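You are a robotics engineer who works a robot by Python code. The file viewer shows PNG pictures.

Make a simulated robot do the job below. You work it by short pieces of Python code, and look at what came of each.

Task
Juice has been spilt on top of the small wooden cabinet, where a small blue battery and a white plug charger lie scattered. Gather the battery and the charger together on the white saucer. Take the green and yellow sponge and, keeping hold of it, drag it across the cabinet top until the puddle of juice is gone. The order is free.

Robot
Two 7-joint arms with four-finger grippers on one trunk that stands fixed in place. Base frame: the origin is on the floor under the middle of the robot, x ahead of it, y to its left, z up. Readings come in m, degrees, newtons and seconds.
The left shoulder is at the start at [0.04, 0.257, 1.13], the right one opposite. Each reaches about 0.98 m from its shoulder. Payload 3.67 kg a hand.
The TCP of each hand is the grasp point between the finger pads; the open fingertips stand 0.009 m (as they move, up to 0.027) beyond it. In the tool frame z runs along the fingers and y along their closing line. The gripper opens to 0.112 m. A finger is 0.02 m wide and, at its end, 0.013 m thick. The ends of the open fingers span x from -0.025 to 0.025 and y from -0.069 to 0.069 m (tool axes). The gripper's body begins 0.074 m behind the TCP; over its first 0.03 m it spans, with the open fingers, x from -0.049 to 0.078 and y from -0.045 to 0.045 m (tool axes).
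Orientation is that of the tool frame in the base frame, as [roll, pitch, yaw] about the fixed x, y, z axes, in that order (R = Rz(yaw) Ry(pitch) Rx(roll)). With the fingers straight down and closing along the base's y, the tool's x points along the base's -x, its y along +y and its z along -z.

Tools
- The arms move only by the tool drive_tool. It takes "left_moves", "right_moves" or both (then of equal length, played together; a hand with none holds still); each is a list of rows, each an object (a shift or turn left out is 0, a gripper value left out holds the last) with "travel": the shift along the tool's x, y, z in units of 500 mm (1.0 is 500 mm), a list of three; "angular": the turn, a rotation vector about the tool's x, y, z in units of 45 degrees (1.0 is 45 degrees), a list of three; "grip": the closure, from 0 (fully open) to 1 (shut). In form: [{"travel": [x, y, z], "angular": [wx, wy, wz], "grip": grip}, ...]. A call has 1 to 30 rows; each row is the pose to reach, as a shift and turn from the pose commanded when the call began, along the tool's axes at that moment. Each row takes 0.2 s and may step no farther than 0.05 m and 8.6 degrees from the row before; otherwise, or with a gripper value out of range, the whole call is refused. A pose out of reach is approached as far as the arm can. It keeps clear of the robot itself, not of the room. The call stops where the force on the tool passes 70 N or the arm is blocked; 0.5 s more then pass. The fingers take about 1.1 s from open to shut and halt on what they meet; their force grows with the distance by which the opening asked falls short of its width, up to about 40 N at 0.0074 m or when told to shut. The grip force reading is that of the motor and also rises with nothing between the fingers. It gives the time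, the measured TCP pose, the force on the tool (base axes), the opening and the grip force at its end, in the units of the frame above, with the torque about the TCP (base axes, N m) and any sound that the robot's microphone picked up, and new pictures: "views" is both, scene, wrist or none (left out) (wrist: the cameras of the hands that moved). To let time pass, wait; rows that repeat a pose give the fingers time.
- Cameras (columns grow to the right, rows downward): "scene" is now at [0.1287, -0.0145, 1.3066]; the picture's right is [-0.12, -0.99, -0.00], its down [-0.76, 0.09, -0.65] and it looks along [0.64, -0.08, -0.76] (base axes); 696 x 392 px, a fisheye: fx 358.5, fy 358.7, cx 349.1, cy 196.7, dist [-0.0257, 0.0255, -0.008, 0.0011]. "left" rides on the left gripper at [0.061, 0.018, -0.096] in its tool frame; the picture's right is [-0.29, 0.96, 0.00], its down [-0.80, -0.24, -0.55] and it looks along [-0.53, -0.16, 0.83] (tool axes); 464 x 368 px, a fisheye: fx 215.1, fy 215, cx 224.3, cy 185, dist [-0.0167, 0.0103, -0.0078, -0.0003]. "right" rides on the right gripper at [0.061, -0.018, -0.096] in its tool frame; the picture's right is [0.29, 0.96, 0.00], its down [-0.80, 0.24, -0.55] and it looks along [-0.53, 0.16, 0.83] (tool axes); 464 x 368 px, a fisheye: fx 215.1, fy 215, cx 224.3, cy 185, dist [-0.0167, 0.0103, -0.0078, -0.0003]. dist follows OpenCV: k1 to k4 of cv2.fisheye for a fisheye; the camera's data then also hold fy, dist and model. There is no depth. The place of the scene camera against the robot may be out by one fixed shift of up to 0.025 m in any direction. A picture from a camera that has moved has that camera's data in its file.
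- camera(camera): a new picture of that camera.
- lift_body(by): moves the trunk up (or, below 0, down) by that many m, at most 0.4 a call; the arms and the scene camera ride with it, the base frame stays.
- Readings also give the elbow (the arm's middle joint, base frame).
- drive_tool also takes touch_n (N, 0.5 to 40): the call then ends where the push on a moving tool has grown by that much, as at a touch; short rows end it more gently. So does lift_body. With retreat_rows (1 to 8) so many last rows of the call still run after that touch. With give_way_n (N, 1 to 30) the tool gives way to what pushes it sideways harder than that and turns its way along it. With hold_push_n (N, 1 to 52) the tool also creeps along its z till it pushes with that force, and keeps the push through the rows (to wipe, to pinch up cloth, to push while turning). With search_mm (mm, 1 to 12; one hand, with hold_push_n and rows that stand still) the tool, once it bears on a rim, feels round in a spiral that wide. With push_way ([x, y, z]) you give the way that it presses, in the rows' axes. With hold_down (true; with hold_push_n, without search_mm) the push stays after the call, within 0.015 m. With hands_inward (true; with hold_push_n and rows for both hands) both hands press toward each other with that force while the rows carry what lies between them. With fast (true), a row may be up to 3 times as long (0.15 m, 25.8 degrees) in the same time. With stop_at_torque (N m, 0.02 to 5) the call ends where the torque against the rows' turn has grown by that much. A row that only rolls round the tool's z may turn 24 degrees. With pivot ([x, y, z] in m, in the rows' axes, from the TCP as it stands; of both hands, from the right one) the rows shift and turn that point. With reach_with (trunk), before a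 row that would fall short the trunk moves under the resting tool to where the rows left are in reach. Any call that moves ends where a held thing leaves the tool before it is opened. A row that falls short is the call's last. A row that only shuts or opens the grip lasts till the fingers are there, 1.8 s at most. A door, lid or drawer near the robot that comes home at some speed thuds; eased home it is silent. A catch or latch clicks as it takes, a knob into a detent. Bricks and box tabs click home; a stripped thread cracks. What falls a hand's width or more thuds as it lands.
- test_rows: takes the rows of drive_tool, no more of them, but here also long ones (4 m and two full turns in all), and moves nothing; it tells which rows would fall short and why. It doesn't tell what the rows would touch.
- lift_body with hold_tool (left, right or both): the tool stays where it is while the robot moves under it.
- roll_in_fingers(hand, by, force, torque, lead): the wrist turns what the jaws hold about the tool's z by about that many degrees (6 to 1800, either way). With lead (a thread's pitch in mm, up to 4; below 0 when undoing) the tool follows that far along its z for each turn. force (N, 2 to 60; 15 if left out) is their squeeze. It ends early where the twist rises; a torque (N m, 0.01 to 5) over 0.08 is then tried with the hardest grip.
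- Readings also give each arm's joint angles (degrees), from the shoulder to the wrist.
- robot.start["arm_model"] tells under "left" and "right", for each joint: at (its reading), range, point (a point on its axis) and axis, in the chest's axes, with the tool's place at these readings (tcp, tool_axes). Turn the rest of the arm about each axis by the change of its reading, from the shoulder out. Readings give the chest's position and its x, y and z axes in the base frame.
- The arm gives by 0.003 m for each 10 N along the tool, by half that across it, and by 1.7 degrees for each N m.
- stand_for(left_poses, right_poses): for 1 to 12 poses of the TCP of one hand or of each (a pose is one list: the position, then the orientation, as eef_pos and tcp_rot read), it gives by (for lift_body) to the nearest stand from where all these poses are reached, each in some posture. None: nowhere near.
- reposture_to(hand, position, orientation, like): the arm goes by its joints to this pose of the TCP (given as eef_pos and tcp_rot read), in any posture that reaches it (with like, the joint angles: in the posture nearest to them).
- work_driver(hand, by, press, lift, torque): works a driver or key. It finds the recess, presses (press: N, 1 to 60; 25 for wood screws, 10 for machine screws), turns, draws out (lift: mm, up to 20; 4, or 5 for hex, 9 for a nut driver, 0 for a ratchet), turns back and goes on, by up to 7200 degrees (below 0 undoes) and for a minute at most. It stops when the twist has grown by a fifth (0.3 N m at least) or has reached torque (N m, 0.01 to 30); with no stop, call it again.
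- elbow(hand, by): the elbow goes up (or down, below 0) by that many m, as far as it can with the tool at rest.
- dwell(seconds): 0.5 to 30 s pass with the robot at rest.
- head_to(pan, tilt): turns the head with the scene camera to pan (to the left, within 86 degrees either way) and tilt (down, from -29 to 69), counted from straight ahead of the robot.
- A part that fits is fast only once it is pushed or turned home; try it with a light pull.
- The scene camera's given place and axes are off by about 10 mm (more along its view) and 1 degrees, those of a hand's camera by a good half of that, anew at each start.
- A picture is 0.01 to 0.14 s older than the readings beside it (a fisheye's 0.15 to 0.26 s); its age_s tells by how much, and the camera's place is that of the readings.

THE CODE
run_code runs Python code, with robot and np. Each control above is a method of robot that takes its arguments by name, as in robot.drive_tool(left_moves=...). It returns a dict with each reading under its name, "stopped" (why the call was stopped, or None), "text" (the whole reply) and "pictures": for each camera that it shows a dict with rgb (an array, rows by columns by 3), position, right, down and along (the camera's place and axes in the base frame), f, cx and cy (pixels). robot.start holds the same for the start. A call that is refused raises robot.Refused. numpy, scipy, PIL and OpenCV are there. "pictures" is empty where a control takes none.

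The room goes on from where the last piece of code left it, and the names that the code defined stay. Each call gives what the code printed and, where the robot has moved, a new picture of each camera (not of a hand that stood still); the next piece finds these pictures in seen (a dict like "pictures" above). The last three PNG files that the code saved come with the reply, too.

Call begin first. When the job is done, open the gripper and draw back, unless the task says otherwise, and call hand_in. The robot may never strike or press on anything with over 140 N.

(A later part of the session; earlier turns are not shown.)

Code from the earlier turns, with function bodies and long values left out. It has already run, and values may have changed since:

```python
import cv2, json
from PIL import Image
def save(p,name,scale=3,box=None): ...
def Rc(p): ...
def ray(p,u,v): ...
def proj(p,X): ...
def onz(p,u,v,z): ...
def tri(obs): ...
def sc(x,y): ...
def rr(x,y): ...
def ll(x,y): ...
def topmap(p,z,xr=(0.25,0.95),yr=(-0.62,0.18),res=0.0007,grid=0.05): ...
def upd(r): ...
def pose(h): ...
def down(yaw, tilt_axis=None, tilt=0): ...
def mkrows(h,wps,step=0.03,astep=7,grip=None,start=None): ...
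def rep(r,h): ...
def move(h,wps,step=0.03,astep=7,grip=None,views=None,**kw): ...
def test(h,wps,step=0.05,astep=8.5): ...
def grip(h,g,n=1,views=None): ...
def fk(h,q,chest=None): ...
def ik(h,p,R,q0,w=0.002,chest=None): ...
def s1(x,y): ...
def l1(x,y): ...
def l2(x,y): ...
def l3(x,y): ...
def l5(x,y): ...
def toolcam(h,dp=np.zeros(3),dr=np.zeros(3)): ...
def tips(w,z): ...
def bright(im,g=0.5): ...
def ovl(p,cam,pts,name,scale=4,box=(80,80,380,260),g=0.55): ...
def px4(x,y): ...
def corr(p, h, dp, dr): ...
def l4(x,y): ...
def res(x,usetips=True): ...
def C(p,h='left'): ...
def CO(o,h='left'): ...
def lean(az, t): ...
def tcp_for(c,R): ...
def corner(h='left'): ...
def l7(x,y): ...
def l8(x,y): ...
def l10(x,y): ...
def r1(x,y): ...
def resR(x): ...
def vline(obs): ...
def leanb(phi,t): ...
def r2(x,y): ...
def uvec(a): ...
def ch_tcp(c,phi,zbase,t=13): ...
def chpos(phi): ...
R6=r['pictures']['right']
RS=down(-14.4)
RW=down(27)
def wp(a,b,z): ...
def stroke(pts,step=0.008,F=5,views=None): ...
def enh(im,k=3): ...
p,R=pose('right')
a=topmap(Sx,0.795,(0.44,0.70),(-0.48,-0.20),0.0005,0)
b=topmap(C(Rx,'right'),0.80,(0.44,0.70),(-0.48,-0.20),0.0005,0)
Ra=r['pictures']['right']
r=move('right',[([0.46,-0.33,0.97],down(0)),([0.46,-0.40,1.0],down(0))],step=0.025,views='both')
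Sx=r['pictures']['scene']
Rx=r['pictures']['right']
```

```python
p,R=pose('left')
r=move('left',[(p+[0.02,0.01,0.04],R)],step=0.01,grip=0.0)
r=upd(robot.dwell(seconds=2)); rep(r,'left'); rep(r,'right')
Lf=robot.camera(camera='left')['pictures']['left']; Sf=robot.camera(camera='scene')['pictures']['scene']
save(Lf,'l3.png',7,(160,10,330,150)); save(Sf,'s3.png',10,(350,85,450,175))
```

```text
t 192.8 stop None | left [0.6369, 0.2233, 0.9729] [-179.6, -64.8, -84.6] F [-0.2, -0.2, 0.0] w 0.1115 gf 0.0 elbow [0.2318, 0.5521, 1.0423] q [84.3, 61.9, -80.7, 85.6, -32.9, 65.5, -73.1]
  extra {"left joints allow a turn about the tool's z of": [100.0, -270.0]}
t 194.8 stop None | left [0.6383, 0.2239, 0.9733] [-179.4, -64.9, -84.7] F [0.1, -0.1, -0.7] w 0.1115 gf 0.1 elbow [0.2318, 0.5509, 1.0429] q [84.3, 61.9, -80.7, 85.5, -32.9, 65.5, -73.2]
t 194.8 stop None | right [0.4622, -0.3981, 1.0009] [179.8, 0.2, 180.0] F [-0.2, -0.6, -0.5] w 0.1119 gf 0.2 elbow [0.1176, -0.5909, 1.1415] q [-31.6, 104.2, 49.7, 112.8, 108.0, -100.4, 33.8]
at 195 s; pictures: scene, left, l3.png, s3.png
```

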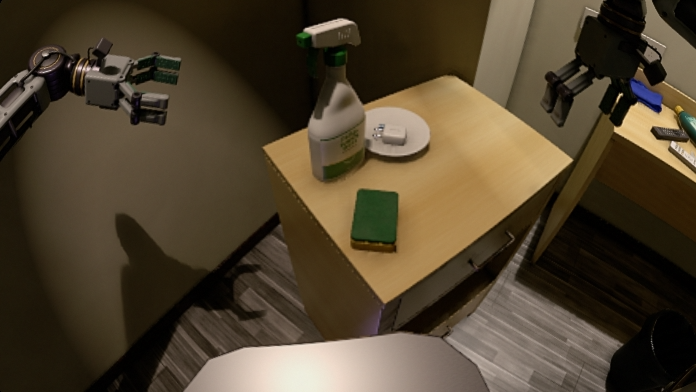

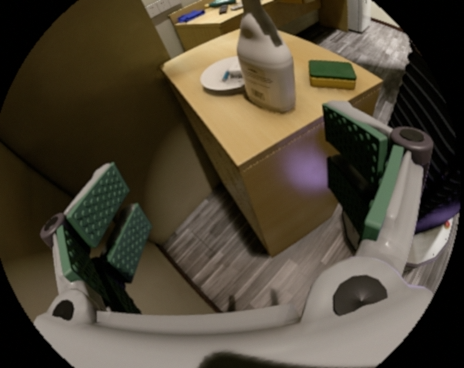

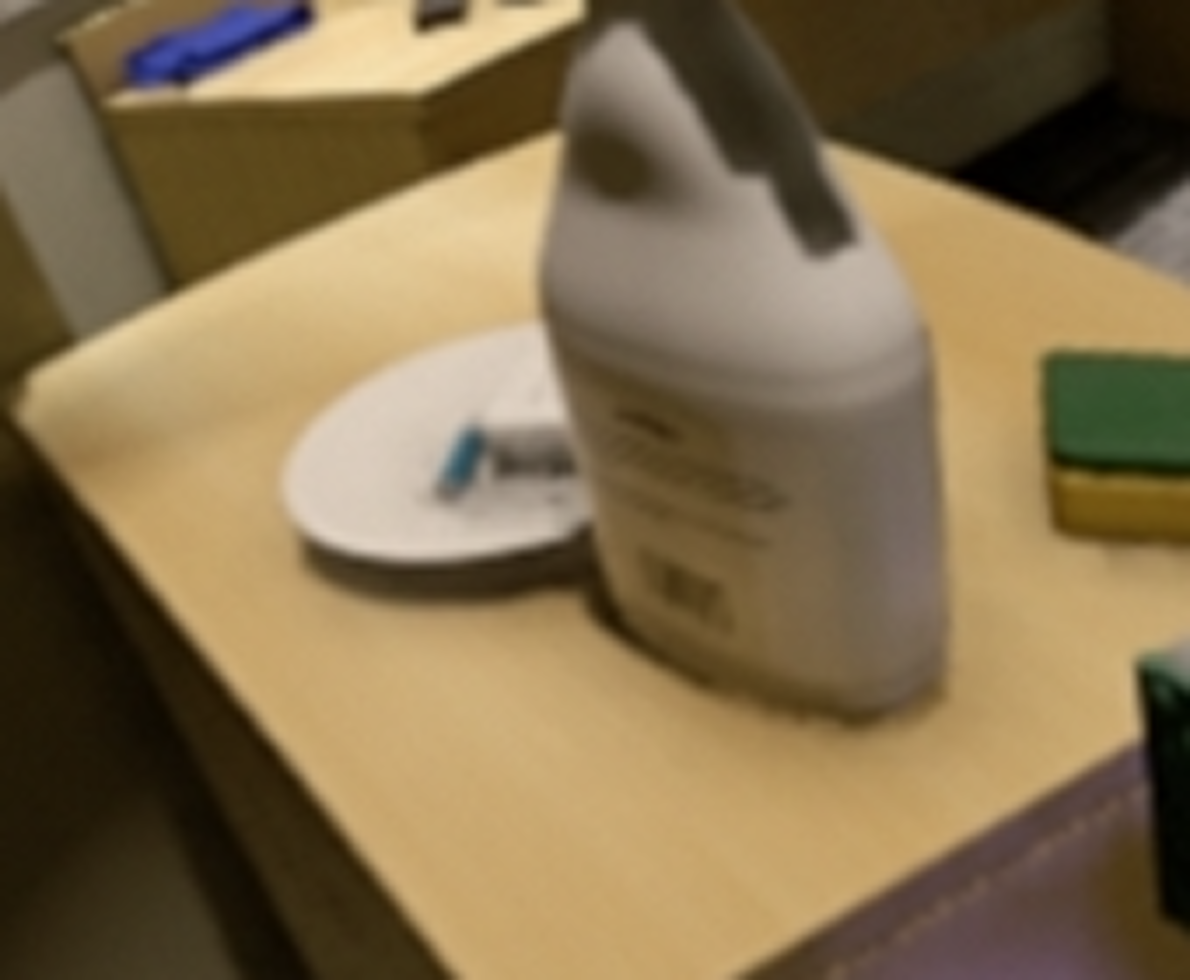

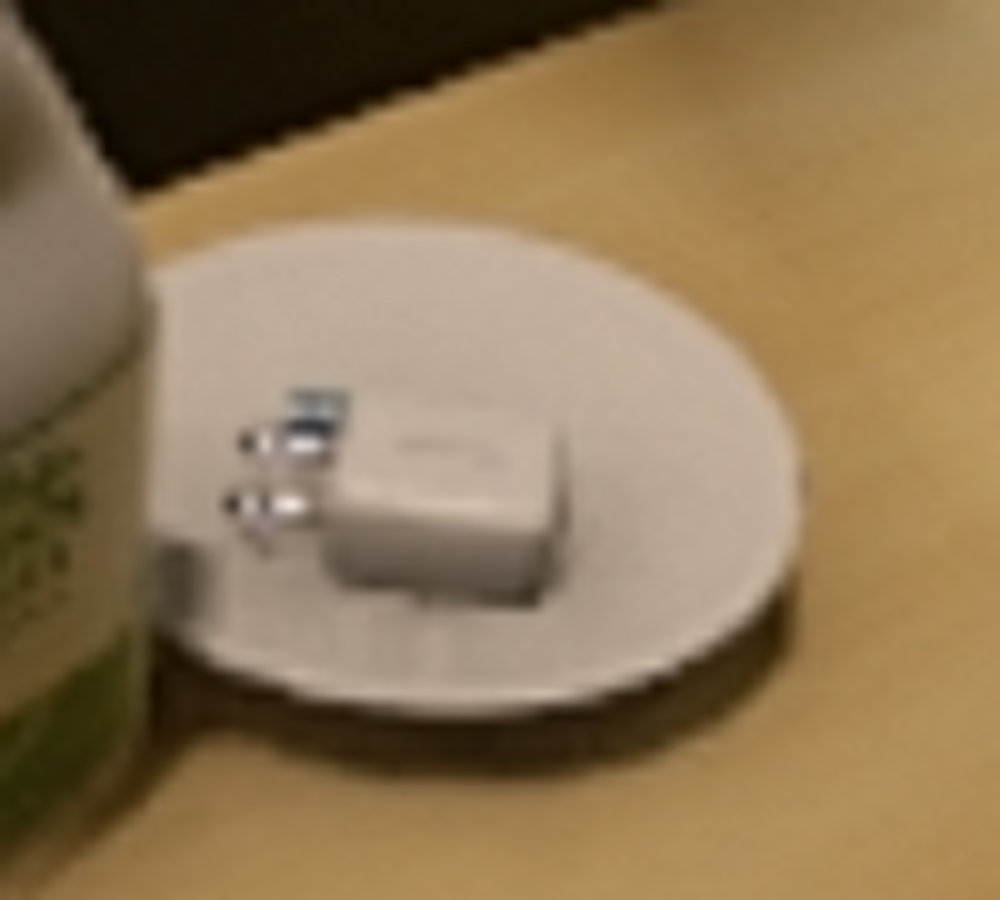

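Request:
hand_in()

```text
Handed in.
```

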